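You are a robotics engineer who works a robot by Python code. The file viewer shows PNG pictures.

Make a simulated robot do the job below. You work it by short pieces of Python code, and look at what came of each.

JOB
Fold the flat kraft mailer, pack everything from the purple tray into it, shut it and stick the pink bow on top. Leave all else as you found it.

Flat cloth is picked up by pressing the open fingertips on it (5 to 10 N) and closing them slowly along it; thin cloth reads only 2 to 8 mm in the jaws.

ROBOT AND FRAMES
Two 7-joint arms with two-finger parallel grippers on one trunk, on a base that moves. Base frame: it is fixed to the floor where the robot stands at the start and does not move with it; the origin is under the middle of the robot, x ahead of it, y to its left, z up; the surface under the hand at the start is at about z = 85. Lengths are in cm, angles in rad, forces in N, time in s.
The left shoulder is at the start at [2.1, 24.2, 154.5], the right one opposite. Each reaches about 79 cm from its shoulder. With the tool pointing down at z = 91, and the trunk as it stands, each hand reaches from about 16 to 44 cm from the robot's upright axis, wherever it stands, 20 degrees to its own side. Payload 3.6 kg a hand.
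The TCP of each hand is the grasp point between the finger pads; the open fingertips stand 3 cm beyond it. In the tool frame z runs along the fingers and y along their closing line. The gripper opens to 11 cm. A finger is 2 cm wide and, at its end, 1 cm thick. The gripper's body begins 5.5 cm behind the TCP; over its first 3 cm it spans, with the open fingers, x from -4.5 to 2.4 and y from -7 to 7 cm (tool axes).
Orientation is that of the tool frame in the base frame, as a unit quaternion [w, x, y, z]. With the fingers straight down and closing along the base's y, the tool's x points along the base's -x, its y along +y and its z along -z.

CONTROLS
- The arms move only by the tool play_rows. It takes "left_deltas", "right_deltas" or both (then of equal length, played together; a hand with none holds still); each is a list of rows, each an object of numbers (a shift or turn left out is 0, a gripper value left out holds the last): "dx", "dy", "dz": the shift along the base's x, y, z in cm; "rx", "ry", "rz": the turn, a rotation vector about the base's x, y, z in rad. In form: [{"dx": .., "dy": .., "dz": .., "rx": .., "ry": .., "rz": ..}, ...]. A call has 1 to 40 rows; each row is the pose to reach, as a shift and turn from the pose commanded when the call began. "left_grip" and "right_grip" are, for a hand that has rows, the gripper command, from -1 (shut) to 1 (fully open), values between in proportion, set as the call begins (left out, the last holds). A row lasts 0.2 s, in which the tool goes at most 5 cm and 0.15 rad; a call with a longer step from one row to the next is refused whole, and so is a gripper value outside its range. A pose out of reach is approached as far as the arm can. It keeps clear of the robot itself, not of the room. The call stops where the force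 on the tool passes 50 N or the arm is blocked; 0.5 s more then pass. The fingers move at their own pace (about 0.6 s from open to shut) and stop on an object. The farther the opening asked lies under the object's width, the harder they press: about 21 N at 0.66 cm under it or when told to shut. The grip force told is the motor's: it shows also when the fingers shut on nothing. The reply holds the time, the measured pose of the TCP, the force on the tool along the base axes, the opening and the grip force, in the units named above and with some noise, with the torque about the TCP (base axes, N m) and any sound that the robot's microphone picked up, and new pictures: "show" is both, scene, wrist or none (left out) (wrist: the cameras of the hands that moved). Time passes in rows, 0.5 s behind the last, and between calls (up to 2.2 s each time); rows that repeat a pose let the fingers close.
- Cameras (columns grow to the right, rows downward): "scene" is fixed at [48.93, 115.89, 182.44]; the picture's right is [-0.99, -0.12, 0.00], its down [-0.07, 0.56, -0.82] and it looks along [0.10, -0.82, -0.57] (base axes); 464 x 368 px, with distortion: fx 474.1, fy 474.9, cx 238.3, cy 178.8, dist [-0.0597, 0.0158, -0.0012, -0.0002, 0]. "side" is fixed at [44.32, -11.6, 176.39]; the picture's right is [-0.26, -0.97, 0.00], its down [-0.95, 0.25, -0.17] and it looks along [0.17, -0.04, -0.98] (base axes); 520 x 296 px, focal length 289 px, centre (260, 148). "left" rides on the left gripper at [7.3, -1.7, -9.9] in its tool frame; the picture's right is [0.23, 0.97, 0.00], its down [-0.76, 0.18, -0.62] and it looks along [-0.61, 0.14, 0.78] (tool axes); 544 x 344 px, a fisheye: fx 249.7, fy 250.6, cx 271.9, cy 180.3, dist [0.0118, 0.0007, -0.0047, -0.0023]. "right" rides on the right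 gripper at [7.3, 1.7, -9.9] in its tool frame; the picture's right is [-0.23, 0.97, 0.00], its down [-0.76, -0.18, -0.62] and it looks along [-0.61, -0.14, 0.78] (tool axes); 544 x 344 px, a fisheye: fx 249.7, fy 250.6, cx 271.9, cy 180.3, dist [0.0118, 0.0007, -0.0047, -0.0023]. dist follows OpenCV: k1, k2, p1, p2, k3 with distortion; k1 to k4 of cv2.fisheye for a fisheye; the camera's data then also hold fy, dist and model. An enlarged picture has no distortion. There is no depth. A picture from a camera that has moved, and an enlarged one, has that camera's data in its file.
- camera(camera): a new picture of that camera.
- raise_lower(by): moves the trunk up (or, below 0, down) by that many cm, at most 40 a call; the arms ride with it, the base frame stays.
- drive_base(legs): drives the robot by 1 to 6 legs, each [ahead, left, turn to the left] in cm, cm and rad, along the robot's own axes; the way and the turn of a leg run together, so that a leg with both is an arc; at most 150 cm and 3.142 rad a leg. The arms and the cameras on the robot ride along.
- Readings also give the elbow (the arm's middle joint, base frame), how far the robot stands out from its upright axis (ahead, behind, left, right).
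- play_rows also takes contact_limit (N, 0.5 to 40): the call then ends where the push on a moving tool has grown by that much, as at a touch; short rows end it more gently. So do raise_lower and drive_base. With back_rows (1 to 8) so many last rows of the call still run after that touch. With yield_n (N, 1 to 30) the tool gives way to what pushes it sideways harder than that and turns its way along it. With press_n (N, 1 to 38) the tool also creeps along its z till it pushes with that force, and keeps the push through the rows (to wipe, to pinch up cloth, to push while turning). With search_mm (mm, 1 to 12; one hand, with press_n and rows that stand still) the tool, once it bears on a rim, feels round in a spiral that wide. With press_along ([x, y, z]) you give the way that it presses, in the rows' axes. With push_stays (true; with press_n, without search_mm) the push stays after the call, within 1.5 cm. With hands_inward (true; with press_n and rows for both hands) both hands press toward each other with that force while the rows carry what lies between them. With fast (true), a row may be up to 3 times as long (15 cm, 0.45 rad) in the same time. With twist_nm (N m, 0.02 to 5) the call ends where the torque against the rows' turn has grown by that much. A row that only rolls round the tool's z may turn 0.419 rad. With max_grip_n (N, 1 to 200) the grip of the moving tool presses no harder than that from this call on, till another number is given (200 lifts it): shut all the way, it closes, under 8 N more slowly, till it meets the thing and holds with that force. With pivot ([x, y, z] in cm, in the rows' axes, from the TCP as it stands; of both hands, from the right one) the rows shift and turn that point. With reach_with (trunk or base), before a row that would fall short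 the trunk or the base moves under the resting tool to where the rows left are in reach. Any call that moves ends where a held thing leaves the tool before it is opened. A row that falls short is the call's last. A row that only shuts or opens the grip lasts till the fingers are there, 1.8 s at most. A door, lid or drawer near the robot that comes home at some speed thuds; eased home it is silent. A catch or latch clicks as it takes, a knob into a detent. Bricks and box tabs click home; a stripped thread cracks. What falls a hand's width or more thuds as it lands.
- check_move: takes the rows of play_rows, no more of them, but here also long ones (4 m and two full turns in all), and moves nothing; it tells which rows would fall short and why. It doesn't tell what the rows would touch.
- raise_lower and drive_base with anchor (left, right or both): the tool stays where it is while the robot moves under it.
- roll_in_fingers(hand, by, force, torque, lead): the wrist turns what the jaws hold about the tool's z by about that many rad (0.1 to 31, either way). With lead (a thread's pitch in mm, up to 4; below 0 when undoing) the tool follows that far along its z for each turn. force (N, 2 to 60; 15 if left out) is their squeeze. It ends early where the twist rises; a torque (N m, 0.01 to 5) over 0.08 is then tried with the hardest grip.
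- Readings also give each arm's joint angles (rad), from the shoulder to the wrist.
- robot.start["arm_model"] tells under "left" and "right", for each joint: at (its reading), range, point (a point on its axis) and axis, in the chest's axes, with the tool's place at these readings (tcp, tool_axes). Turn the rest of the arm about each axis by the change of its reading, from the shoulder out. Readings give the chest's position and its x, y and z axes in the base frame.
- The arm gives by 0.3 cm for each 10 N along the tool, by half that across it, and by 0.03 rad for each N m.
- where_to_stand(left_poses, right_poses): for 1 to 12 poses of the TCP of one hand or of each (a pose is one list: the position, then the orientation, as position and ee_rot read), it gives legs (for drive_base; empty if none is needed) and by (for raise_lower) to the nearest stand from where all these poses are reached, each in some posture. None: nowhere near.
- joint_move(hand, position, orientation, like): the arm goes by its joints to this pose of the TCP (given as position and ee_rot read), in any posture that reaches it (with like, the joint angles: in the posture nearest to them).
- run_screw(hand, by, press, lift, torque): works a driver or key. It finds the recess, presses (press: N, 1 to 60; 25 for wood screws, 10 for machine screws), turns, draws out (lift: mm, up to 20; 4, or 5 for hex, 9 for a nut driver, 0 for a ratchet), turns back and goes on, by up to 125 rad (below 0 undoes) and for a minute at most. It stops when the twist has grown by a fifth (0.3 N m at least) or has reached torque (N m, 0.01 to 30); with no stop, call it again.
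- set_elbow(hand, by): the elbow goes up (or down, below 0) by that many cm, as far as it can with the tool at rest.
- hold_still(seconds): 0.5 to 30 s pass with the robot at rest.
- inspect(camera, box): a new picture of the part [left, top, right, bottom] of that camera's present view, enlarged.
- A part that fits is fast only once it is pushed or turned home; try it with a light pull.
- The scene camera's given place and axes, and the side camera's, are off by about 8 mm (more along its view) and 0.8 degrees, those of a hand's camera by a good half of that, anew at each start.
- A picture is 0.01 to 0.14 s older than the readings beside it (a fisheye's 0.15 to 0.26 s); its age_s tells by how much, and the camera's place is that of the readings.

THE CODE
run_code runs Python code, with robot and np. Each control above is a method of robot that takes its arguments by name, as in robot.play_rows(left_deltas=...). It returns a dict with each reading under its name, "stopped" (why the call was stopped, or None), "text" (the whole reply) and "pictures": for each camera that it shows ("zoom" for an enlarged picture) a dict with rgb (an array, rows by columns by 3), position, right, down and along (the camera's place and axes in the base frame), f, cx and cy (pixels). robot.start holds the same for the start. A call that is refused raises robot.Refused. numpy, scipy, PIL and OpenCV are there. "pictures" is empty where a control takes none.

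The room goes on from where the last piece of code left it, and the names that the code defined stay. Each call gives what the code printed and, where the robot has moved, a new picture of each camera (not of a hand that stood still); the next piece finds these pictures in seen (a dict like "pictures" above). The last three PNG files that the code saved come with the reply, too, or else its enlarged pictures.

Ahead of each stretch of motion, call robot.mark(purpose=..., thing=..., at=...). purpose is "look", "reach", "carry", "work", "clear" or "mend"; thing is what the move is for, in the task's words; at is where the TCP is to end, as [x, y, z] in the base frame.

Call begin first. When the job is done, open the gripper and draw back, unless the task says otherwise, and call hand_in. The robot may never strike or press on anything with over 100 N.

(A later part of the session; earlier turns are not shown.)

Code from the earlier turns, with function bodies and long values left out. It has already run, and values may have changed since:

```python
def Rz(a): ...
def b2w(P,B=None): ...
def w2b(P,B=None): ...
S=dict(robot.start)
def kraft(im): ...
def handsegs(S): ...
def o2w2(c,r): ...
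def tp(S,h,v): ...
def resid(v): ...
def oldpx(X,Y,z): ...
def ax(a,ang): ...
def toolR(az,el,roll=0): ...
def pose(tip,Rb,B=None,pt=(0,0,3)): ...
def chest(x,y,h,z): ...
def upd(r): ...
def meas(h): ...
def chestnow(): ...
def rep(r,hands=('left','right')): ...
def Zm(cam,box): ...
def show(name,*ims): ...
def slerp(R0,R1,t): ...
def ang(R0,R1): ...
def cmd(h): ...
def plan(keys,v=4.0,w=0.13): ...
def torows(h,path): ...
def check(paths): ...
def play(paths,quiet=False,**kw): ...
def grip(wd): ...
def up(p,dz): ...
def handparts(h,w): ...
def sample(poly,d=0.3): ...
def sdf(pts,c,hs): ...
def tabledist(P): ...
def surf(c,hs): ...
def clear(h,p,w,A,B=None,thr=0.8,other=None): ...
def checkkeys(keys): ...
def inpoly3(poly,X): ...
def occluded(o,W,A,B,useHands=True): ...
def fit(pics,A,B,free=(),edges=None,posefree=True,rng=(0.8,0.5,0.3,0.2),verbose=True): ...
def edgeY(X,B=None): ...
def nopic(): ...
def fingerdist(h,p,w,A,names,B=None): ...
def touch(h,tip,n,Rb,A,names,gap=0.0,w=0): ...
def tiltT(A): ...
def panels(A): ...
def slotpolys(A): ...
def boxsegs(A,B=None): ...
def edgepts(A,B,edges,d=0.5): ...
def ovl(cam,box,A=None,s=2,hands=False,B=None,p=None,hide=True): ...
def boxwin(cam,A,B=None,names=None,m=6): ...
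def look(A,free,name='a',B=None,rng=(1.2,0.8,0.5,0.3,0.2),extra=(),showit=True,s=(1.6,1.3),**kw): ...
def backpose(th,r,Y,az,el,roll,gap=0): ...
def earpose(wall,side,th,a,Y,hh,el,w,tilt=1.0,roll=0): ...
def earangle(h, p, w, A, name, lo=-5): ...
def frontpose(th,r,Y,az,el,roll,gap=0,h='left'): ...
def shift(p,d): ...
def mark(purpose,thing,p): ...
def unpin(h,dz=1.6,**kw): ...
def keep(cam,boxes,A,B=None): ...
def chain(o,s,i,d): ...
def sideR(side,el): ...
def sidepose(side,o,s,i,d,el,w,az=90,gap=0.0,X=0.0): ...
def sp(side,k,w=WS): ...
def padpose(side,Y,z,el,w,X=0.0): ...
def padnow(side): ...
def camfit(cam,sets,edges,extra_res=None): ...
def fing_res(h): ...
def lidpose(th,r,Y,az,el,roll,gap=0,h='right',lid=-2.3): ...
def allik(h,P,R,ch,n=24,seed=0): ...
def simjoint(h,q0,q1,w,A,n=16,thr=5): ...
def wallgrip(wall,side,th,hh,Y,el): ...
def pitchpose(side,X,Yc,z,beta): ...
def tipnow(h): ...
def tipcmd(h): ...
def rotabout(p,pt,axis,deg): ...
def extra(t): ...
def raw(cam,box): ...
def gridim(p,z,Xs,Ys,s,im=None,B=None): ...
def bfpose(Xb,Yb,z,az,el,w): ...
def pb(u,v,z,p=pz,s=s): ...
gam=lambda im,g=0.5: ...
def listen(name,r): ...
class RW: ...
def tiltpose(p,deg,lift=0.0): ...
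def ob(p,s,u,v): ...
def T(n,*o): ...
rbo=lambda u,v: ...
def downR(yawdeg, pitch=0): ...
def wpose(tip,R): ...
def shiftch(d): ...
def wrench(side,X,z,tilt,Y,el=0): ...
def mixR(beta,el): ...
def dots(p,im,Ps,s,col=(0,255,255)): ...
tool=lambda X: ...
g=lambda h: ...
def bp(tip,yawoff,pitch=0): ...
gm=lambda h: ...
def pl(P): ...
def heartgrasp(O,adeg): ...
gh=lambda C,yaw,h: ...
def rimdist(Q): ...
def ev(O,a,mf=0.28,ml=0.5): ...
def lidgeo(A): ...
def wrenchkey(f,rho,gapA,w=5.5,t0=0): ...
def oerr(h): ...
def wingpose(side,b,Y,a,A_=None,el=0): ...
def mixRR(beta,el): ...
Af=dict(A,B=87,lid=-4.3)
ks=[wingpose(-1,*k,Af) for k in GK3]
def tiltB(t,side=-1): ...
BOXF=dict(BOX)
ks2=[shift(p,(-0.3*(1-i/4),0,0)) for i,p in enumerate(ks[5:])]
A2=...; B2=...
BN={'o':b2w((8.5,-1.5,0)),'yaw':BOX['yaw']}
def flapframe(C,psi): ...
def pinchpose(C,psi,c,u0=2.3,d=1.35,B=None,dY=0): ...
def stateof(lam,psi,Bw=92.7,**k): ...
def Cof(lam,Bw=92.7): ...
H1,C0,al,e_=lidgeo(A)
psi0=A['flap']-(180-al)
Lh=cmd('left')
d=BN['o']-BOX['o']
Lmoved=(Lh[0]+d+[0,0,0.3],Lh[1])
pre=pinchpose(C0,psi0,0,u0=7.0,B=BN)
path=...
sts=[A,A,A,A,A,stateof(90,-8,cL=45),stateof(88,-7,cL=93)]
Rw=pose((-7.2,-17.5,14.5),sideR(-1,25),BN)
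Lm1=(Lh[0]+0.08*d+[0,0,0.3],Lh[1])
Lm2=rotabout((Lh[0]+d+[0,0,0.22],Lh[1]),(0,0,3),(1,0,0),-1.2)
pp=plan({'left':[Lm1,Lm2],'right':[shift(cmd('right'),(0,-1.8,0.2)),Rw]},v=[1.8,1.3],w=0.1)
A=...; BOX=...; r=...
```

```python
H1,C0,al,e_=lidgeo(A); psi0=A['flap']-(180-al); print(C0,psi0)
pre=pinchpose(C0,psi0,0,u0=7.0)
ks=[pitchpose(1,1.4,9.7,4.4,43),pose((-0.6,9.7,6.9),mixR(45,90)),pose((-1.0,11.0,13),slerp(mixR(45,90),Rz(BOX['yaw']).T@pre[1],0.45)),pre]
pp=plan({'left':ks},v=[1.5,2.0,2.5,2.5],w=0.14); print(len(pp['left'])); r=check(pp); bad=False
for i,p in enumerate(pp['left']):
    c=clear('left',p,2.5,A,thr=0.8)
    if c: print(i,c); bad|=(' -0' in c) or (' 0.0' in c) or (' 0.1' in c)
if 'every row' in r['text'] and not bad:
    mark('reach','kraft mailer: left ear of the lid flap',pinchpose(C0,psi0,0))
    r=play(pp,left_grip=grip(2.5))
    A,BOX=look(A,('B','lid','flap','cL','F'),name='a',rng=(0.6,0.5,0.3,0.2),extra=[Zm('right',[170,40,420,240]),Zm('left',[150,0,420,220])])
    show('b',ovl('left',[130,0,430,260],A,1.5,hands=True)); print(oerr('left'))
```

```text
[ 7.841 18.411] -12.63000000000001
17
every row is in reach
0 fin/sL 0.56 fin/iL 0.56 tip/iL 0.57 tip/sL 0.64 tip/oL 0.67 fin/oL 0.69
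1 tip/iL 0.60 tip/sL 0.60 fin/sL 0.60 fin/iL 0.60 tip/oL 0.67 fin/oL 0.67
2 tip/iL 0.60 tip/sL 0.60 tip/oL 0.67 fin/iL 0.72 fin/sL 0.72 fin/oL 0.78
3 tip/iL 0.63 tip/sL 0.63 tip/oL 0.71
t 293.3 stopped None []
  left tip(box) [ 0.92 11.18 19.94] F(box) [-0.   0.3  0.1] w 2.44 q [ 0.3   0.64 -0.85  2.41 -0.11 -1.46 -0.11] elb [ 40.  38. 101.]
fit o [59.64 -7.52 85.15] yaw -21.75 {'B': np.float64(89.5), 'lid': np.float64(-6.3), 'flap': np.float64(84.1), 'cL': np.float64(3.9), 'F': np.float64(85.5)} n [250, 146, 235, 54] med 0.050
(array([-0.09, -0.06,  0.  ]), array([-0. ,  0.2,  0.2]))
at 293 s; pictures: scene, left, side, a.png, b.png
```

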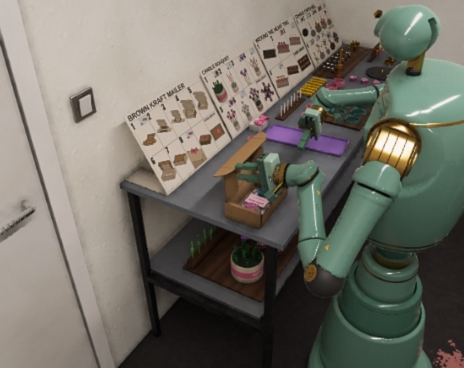

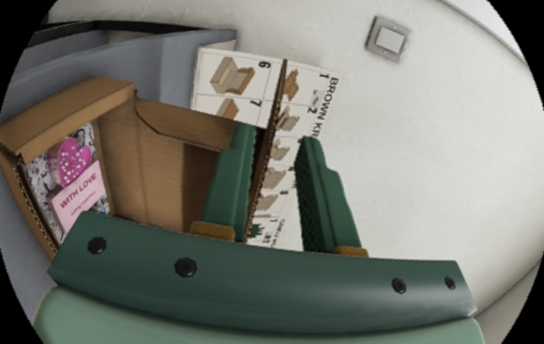

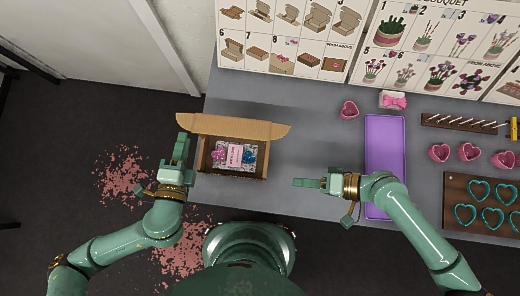

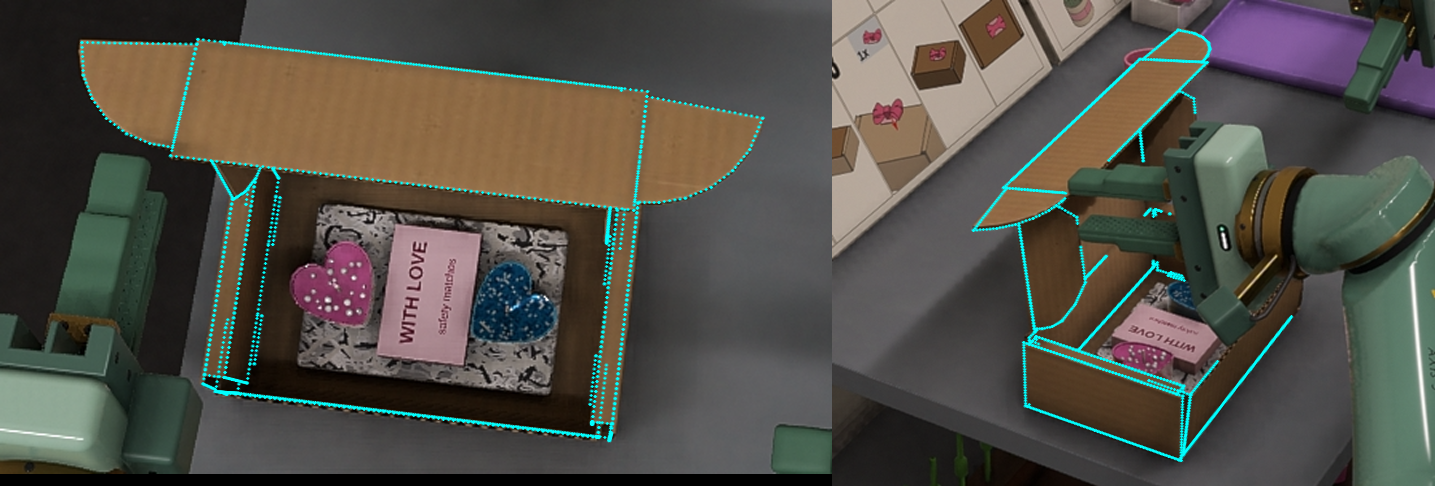

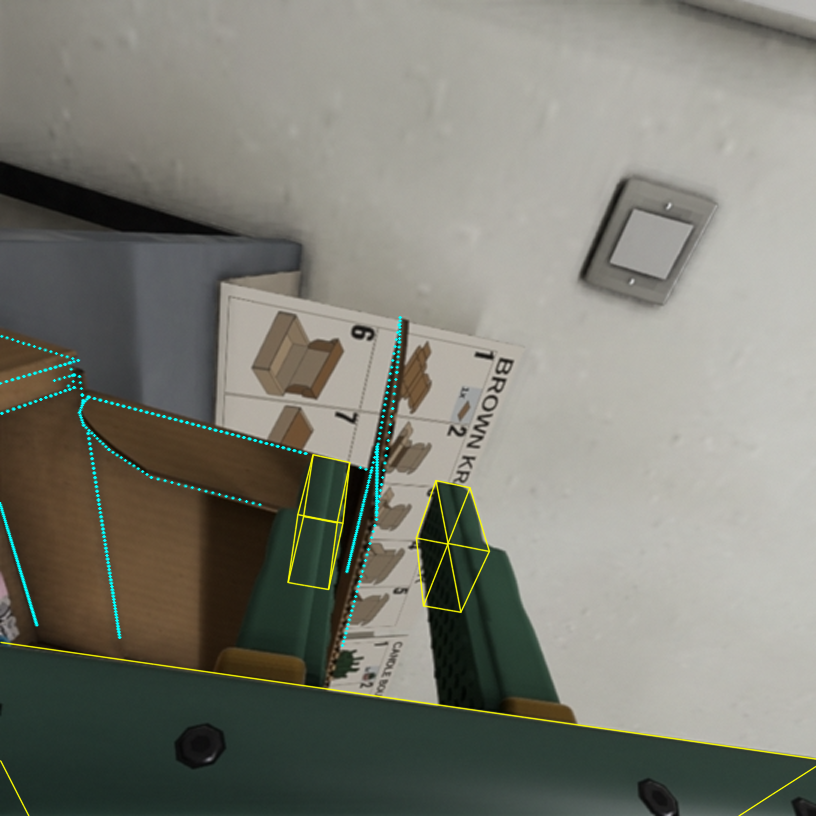

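```python
H1,C0,al,e_=lidgeo(A); psi0=A['flap']-(180-al); print(C0,psi0)
G0=pinchpose(C0,psi0,2,d=1.4)
r=play(plan({'left':[G0]},v=1.3)); print(oerr('left'))
ps=Zm('side',[160,105,215,145]); show('a',ovl(0,0,A,1.6,p=ps,hands=True),ovl(0,0,None,1.6,p=ps)); show('b',ovl('left',[200,60,340,200],A,1.5,hands=True),ovl('scene',[220,155,275,195],A,1.7,hands=True))
```

```text
[ 7.691 18.436] -12.719999999999999
t 294.7 stopped None []
  left tip(box) [ 5.32 11.27 18.88] F(box) [-0.6 -0.2 -0.1] w 2.44 q [ 0.38  0.6  -0.83  2.25 -0.09 -1.34 -0.1 ] elb [ 42.  36. 101.]
(array([-0.12, -0.01, -0.02]), array([-0.2, -0. , -0. ]))
at 295 s; pictures: scene, left, side, a.png, b.png
```

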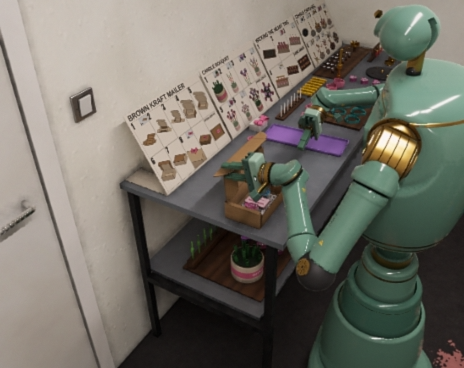

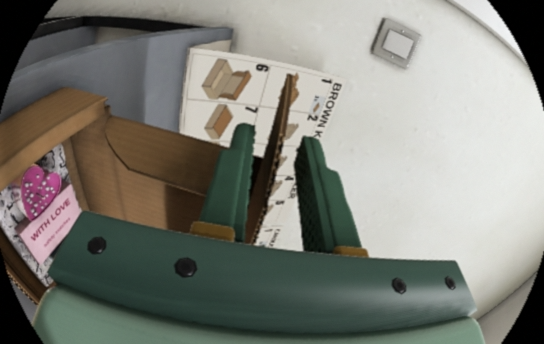

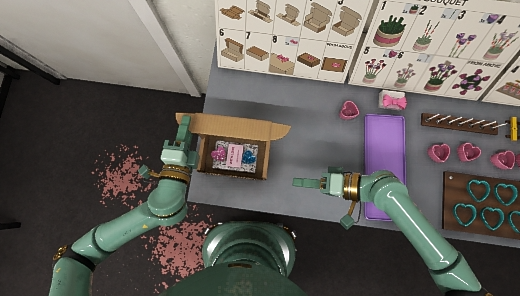

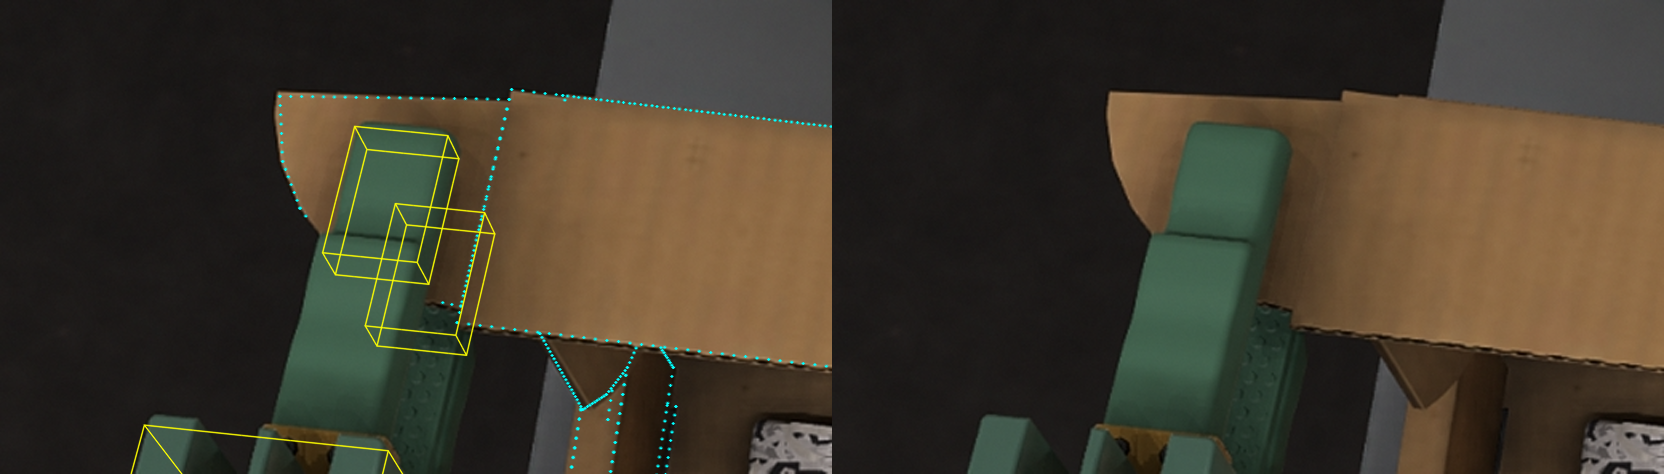

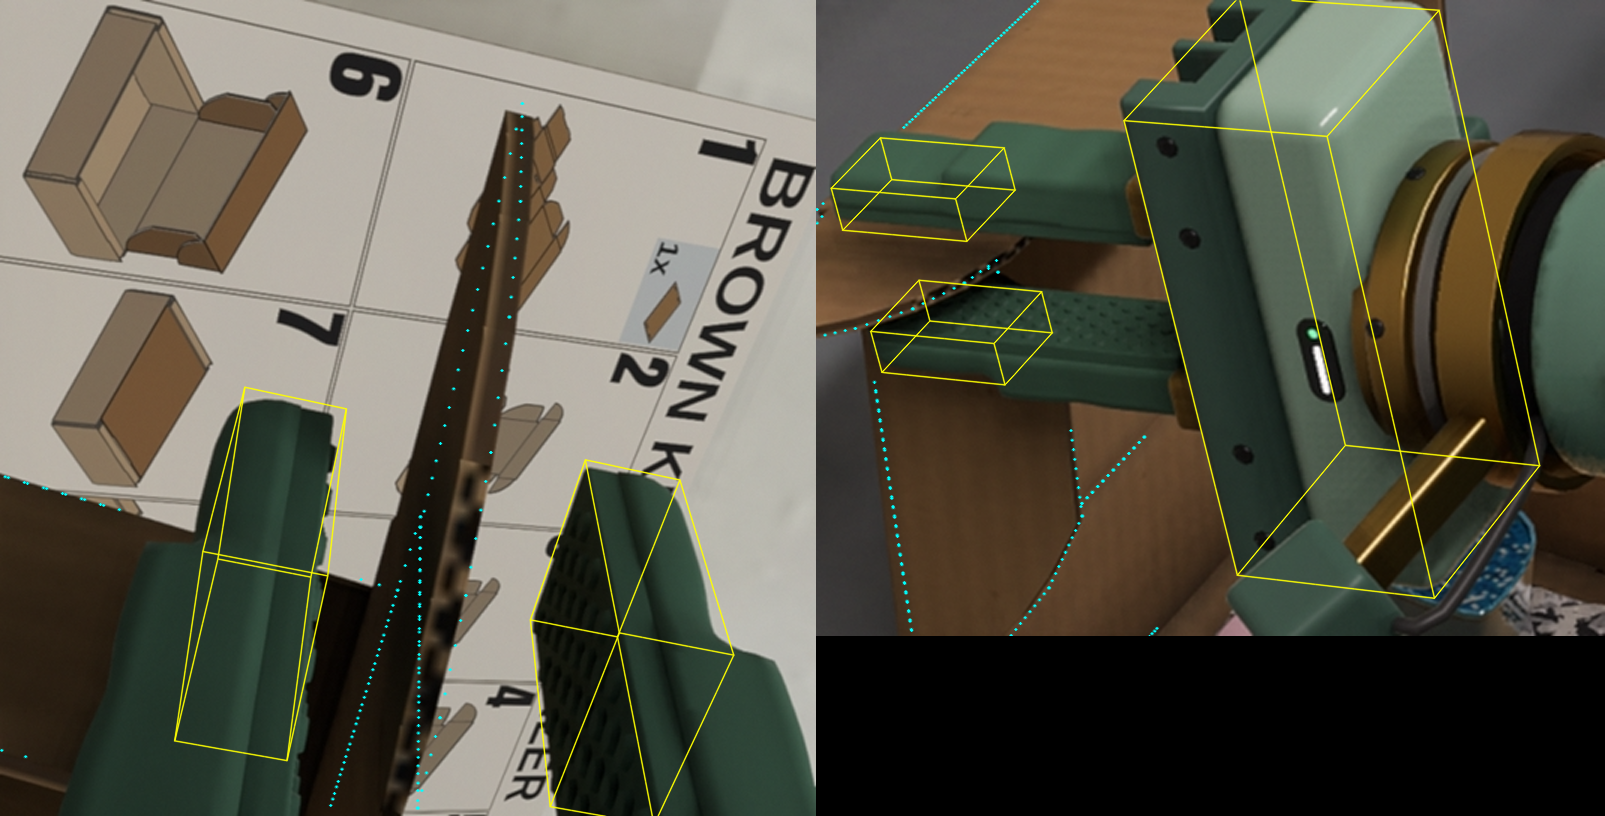

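```python
r=play({'left':[G0]*2},left_grip=-1)
ks=[]
for t in np.linspace(0,1,13)[1:]:
    s_=max(0,(t-0.35)/0.65); C=C0*(1-s_)+Cof(87,92.3)*s_; C[1]=C0[1]-0.17*min(1,t*2)
    ks.append(pinchpose(C,psi0*(1-s_)-8*s_,2+92*t,d=1.4))
r=check({'left':ks})
if 'every row' in r['text']:
    mark('work','kraft mailer: fold the left flap ear and lead the lid down',pinchpose(Cof(26),0,94,d=1.4))
    r=play({'left':ks}); print(S['left_torque'])
    A2,B2=look(stateof(88,-8,92,cL=92),('B','lid','flap','cL','wL','wR'),name='a',rng=(1.0,0.7,0.5,0.3,0.2),extra=[Zm('right',[170,40,420,240])])
    show('b',ovl('left',[130,0,430,260],A2,1.5,hands=True,B=B2),ovl('right',[170,40,420,240],A2,1.5,B=B2))
```

```text
t 295.5 stopped None []
  left tip(box) [ 5.45 11.26 18.85] F(box) [-0.3  0.2  0.3] w 0.25 q [ 0.38  0.6  -0.83  2.25 -0.09 -1.34 -0.1 ] elb [ 42.  36. 101.]
every row is in reach
t 298.3 stopped None []
  left tip(box) [ 2.79  9.77 17.22] F(box) [ 1.9 -0.5  3. ] w 0.24 q [-0.08  0.16 -0.44  2.25 -0.36 -0.83  0.87] elb [26. 28. 95.]
[-0.01, -0.15, 0.05]
fit o [59.51 -7.55 85.15] yaw -21.94 {'B': np.float64(90.0), 'lid': np.float64(4.1), 'flap': np.float64(77.7), 'cL': np.float64(90.6), 'wL': np.float64(96.5), 'wR': np.float64(89.4)} n [132, 136, 220] med 0.039
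at 298 s; pictures: scene, left, side, a.png, b.png
```

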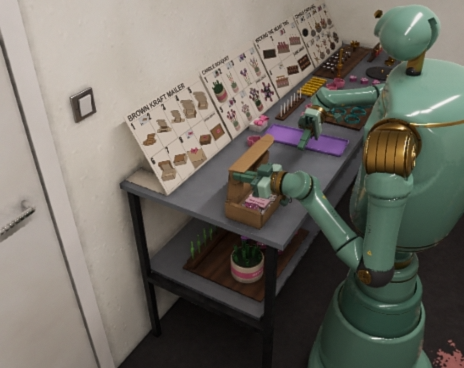

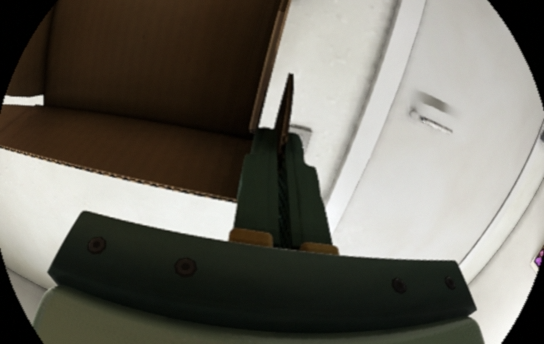

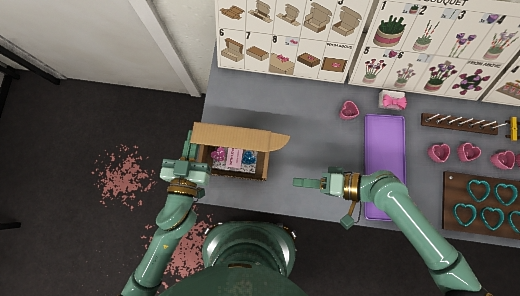

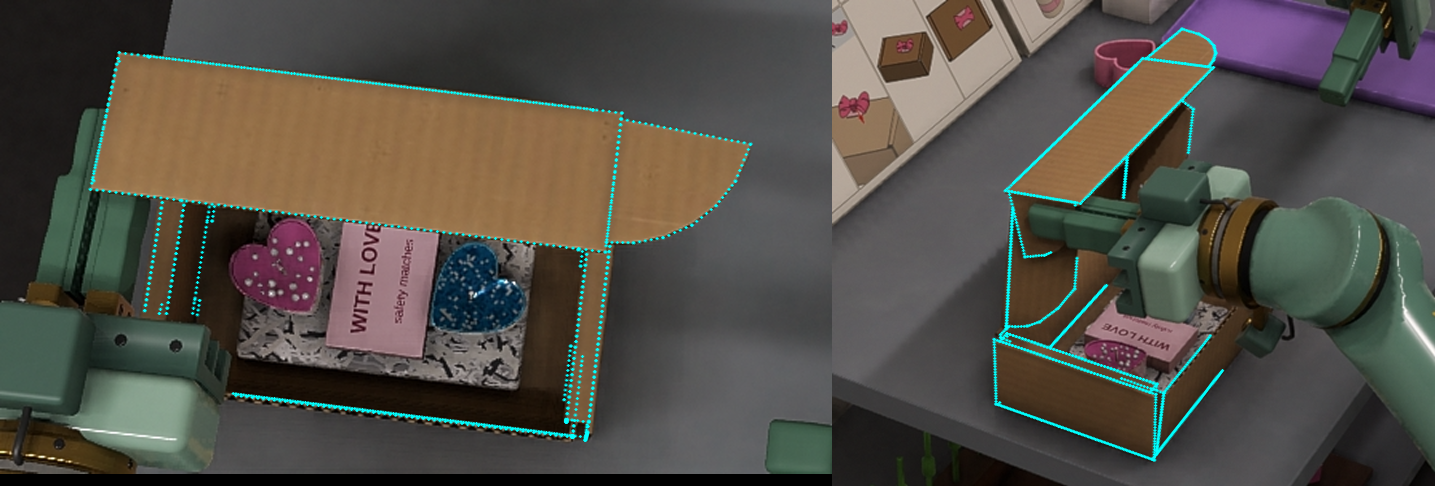

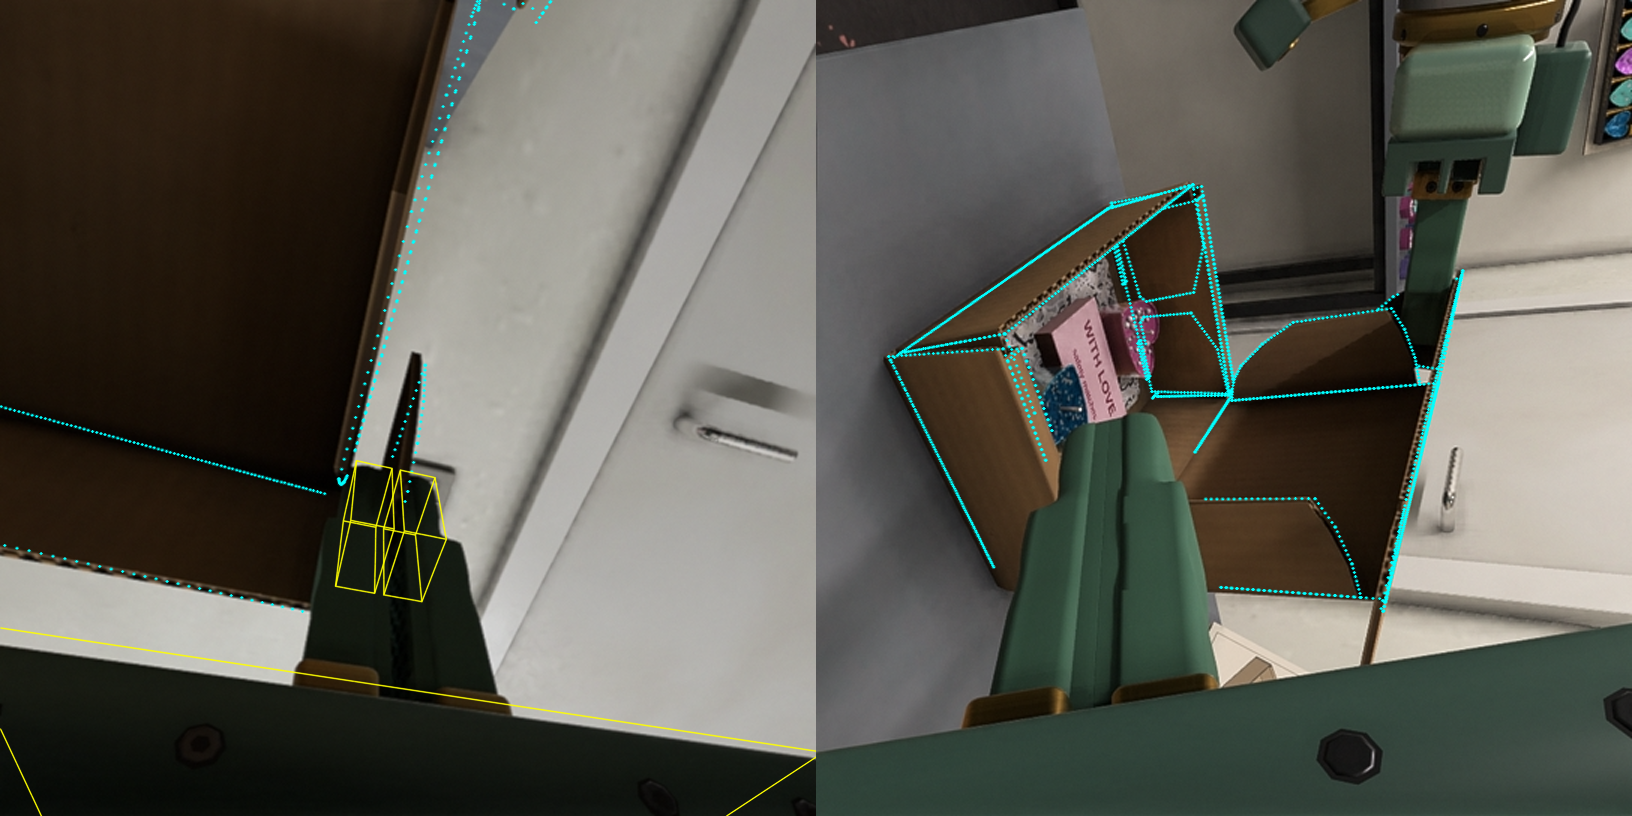

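```python
BOX={'o':(BOX['o']+B2['o'])/2,'yaw':(BOX['yaw']+B2['yaw'])/2}
def arc(l0,l1,p0,p1,n,dz0=0,dz1=0,Bw=92.0,c=93.5):
    return [pinchpose(Cof(l0+(l1-l0)*t,Bw)+[0,dz0+(dz1-dz0)*t],p0+(p1-p0)*t,c,d=1.4) for t in np.linspace(0,1,n+1)[1:]]
k1=arc(86,62,-8,-4,6,-0.2,-0.15); k2=arc(62,31,-4,-2,7,-0.15,-0.05); k3=arc(31,12,-2,8,5)
r=check({'left':k1+k2+k3})
if 'every row' in r['text']:
    r=play({'left':k1}); print(S['left_torque'])
    A2,B2=look(stateof(62,-3,92,cL=92),('B','lid','flap','cL','wL','wR'),name='a',rng=(1.0,0.7,0.5,0.3,0.2),extra=[Zm('right',[170,40,420,240])])
    show('b',gam(ovl('left',[200,0,360,160],None,1.5),0.6),gam(ovl('scene',[222,170,272,215],None,1.8),0.8))
    show('c',gam(ovl('right',[200,110,340,250],None,1.5),0.7),gam(ovl('left',[0,0,200,160],None,1.5),0.6))
```

```text
every row is in reach
t 299.8 stopped None []
  left tip(box) [-2.49  9.92 16.23] F(box) [-2.   1.2  8.4] w 0.26 q [-0.31  0.16 -0.43  2.29 -0.7  -0.58  0.99] elb [20. 30. 97.]
[-0.16, -0.43, 0.14]
fit o [58.46 -7.06 85.15] yaw -21.96 {'B': np.float64(94.2), 'lid': np.float64(17.9), 'flap': np.float64(65.4), 'cL': np.float64(90.4), 'wL': np.float64(97.5), 'wR': np.float64(83.1)} n [165, 137, 225] med 0.034
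at 300 s; pictures: scene, left, side, a.png, b.png, c.png
```

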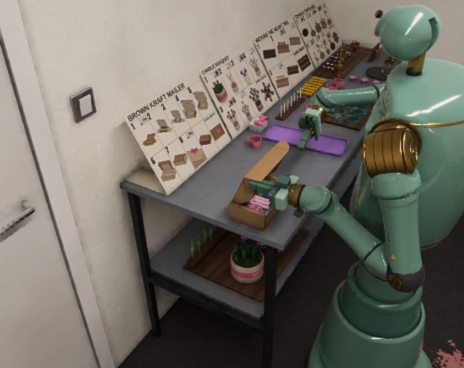

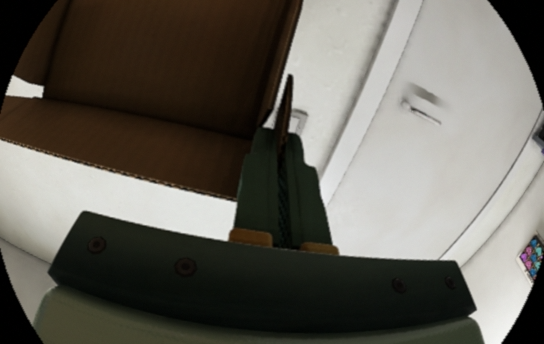

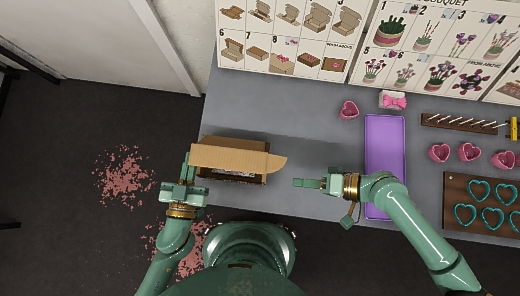

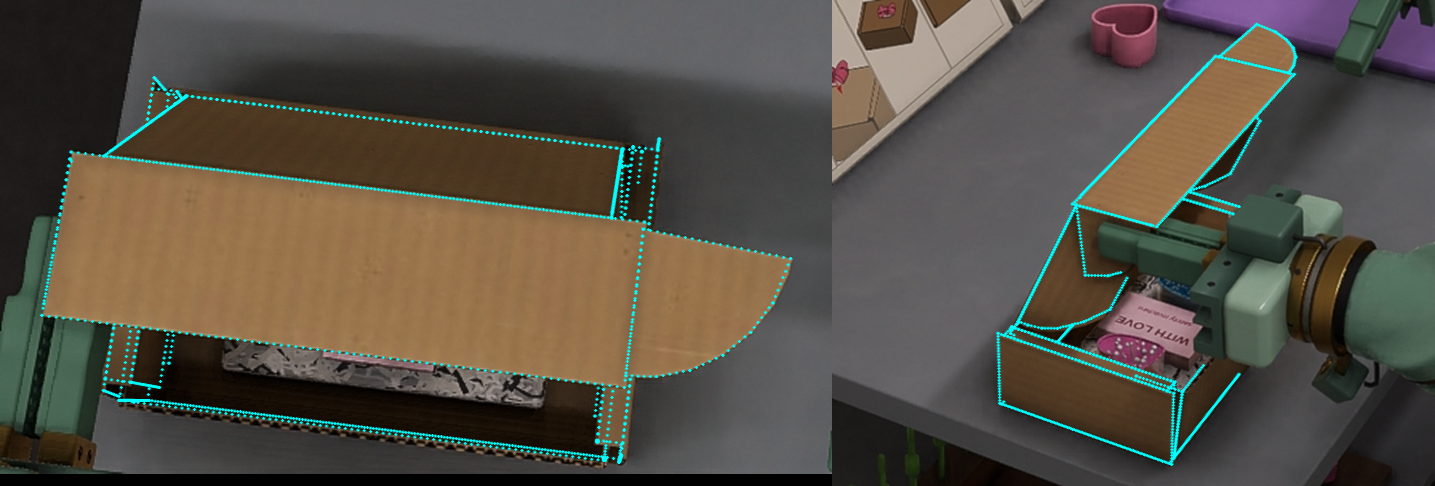

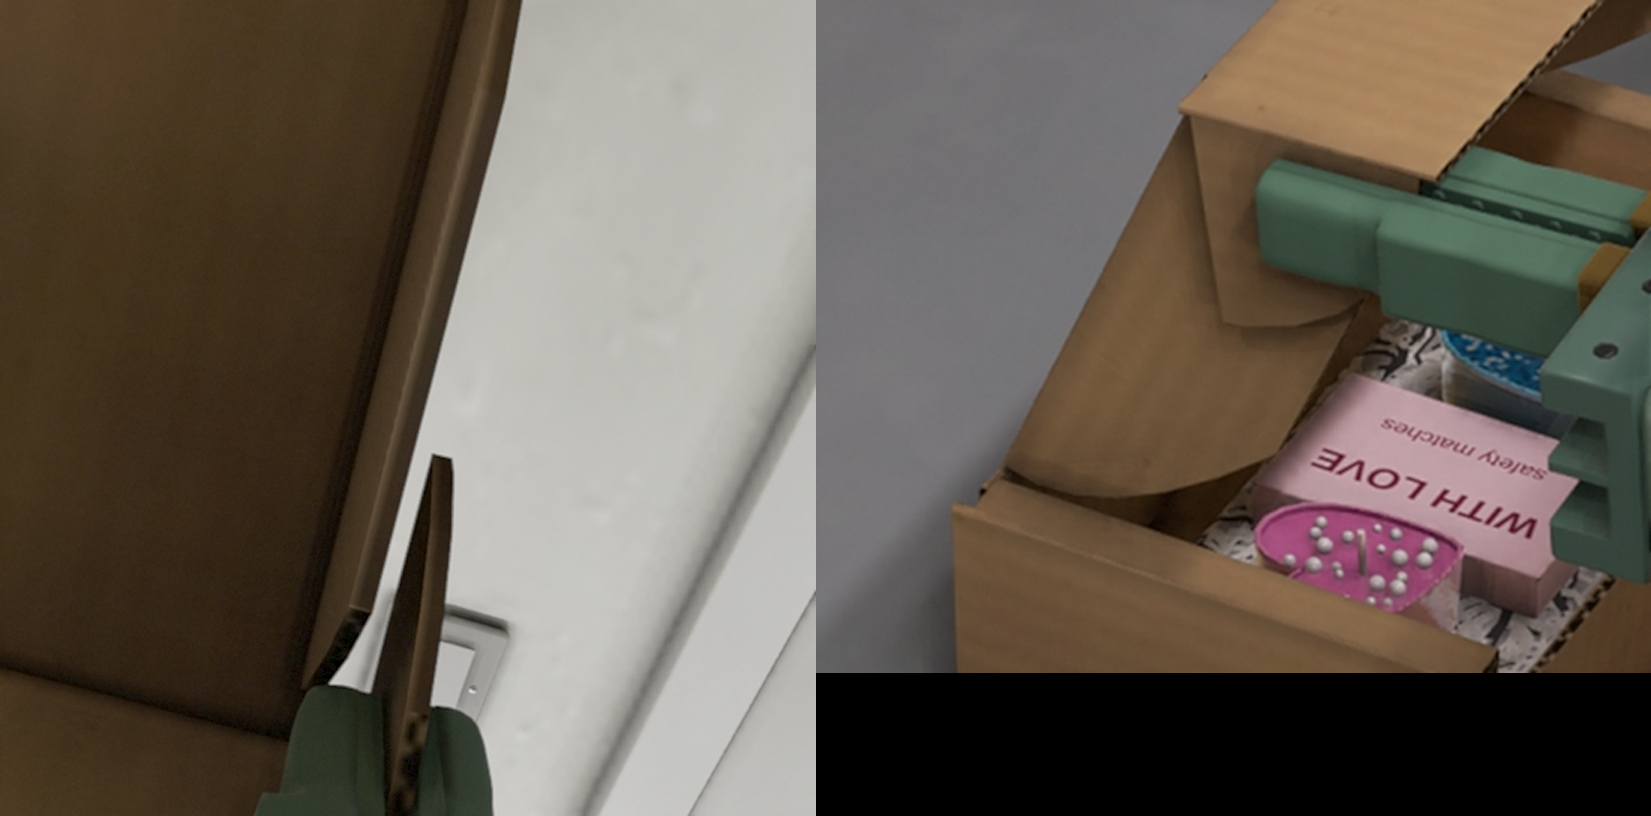

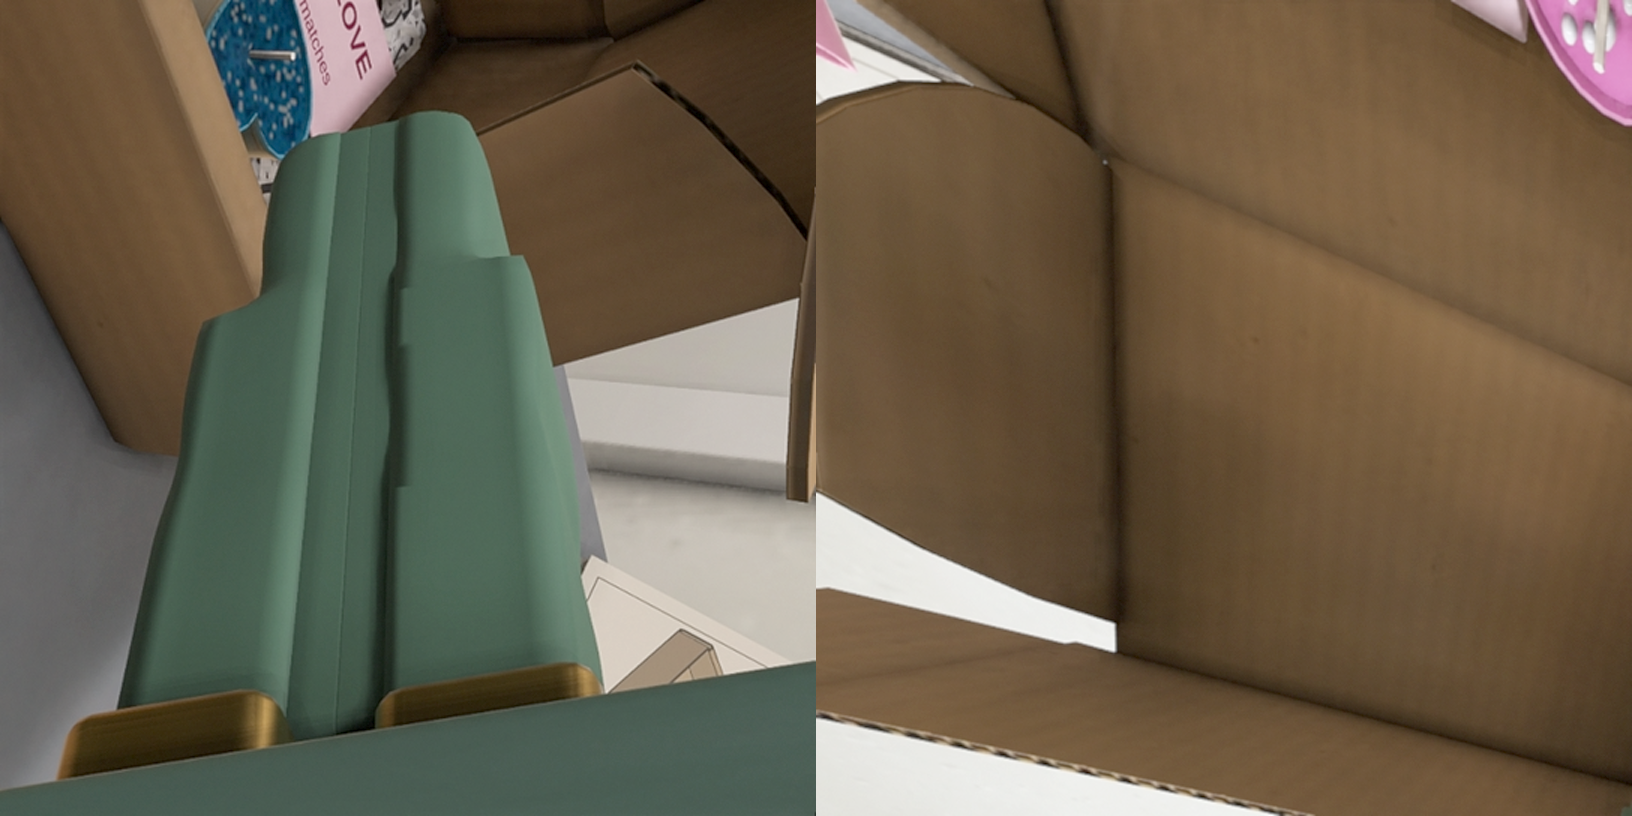

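```python
show('a',gam(ovl('left',[20,0,110,70],None,1.5),0.55),gam(ovl('side',[250,132,280,165],None,1.6),0.5))
show('b',gam(ovl('scene',[255,158,290,190],None,1.8),0.55),gam(ovl('right',[215,150,300,235],None,1.4),0.55))
ex=[Zm('left',[0,0,200,160]),Zm('right',[170,40,420,240])]
A3,B3=look(dict(A2,wR=88),('B','lid','flap','wL','wR','ty'),name='c',B=B2,rng=(0.5,0.3,0.2),extra=ex)
```

```text
fit o [58.37 -7.06 85.15] yaw -21.98 {'B': np.float64(94.3), 'lid': np.float64(18.7), 'flap': np.float64(64.6), 'wL': np.float64(89.6), 'wR': np.float64(85.7), 'ty': np.float64(0.9)} n [170, 146, 42, 222] med 0.035
at 300 s; pictures: a.png, b.png, c.png
```

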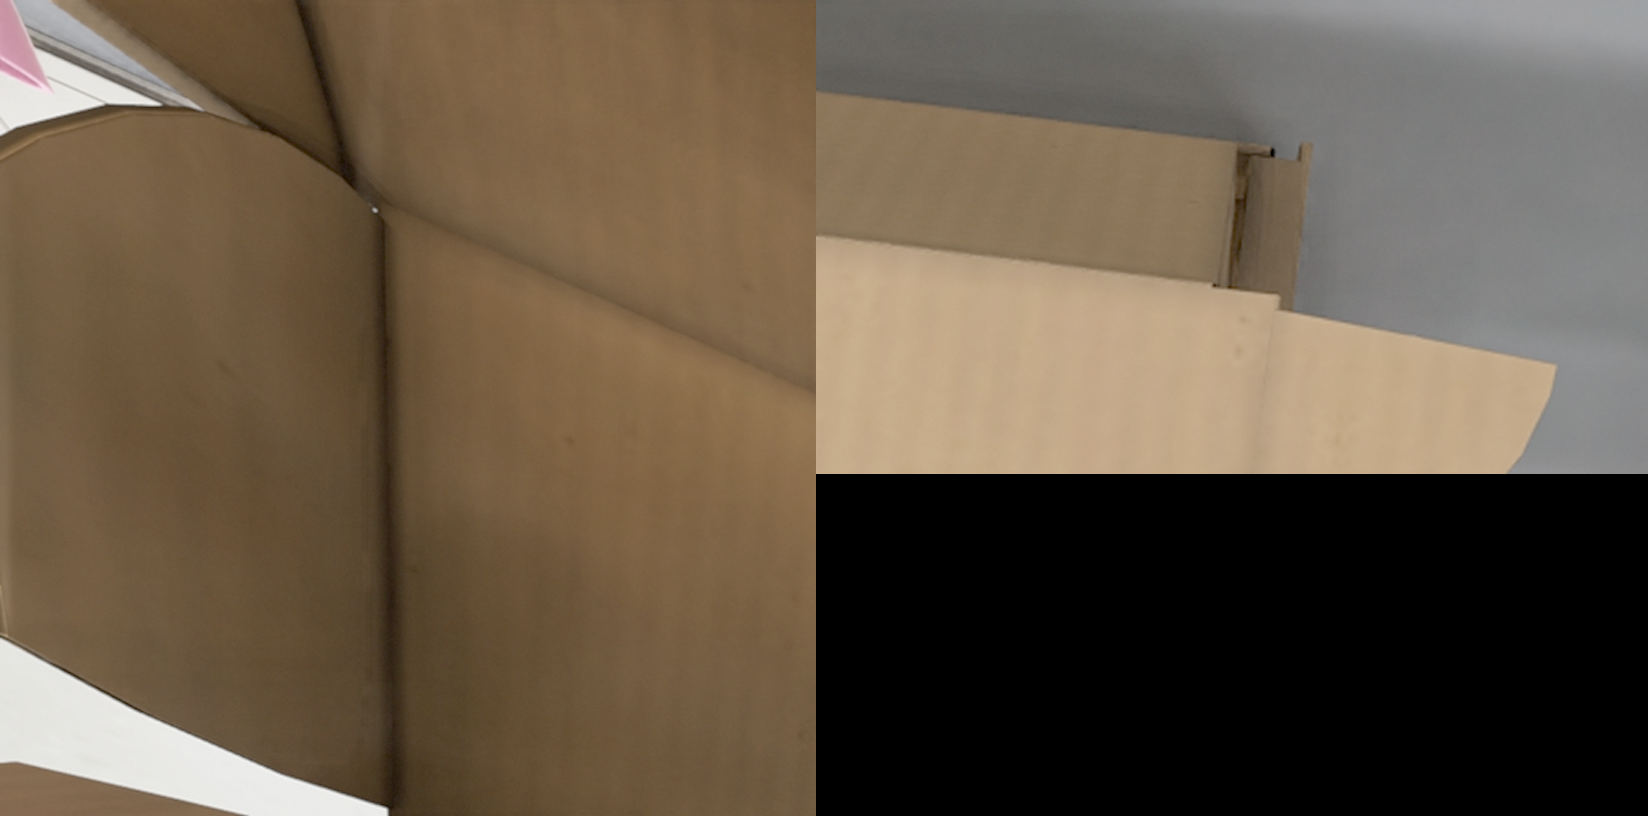

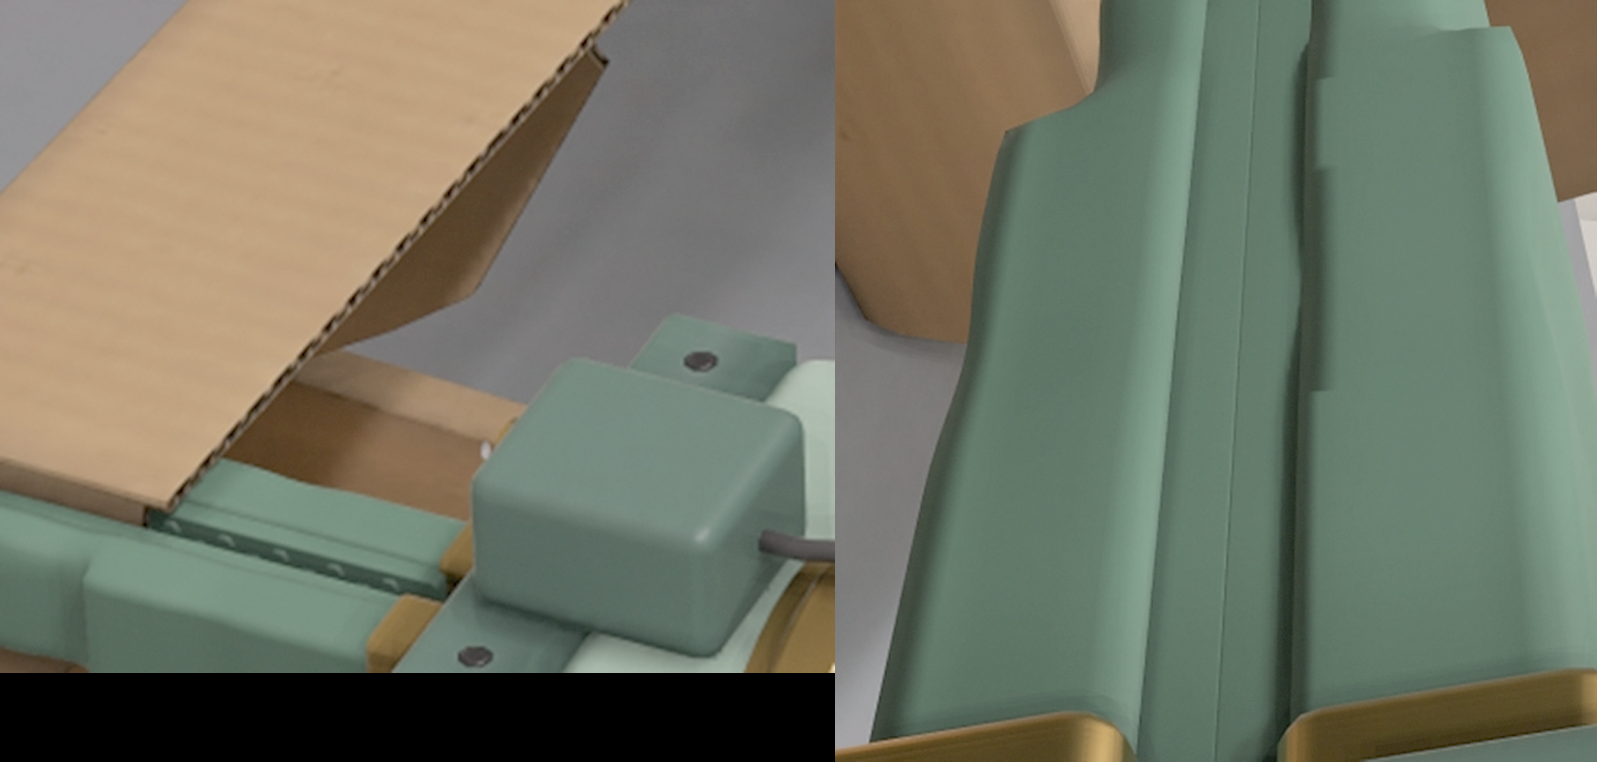

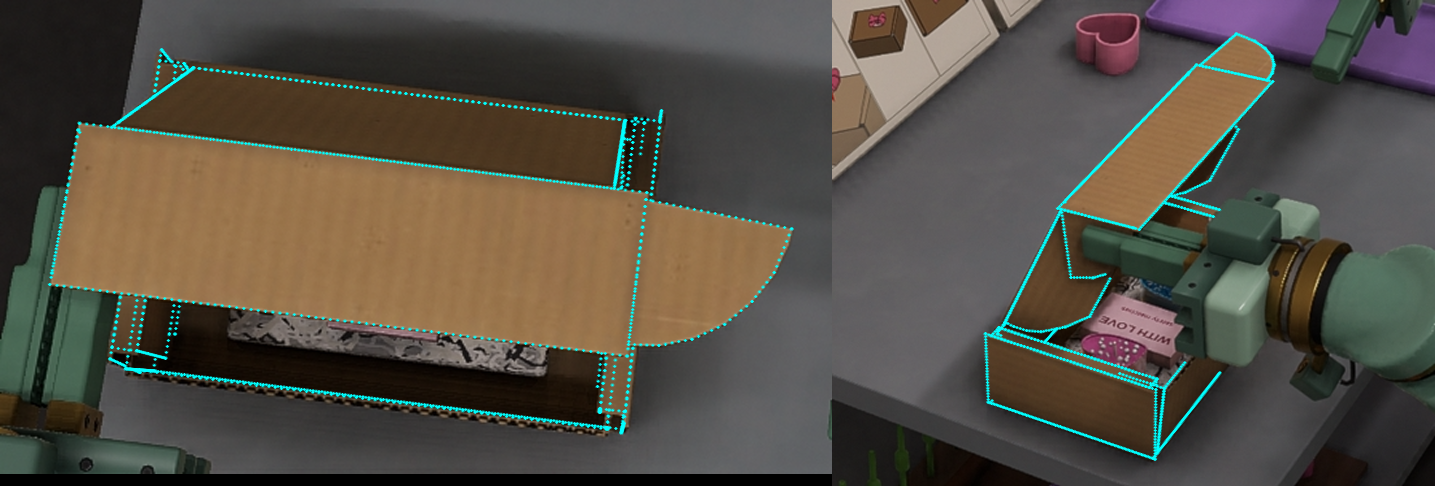

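```python
BOX={'o':np.array([58.48,-7.07,85.15]),'yaw':np.radians(-21.95)}
k2=arc(66,31,-4,-2,8,-0.28,-0.08,Bw=92.5)
print([w2b(p[0]+3*p[1][:,2]).round(2) for p in [cmd('left')]+k2[:2]])
r=check({'left':k2})
if 'every row' in r['text']:
    r=play({'left':k2},contact_limit=12); print(S['left_torque'])
    ex=[Zm('left',[60,0,330,200]),Zm('right',[170,40,420,240])]
    A2,B2=look(stateof(31,1,92.5,cL=91),('B','lid','flap','cL','F'),name='a',rng=(1.0,0.7,0.5,0.3,0.2),extra=ex)
    show('b',gam(ovl('left',[200,0,360,160],None,1.5),0.6),gam(ovl('scene',[225,180,275,225],None,1.8),0.8))
    show('c',gam(ovl('right',[170,40,350,220],None,1.5),0.7),gam(ovl('left',[0,0,200,160],None,1.5),0.6))
```

```text
[array([-1.18,  9.77, 15.67]), array([-2.47,  9.79, 15.51]), array([-3.29,  9.79, 15.04])]
every row is in reach
t 303.7 stopped None []
  left tip(box) [-7.41  9.85 11.32] F(box) [0.  1.5 3.7] w 0.22 q [-0.56  0.14 -0.39  2.22 -1.5  -0.36  1.63] elb [ 13.  32. 100.]
[-0.09, -0.26, -0.01]
fit o [57.97 -6.96 85.15] yaw -22.34 {'B': np.float64(92.5), 'lid': np.float64(53.9), 'flap': np.float64(33.8), 'cL': np.float64(92.7), 'F': np.float64(88.9)} n [111, 125, 61, 99] med 0.035
at 304 s; pictures: scene, left, side, a.png, b.png, c.png
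```

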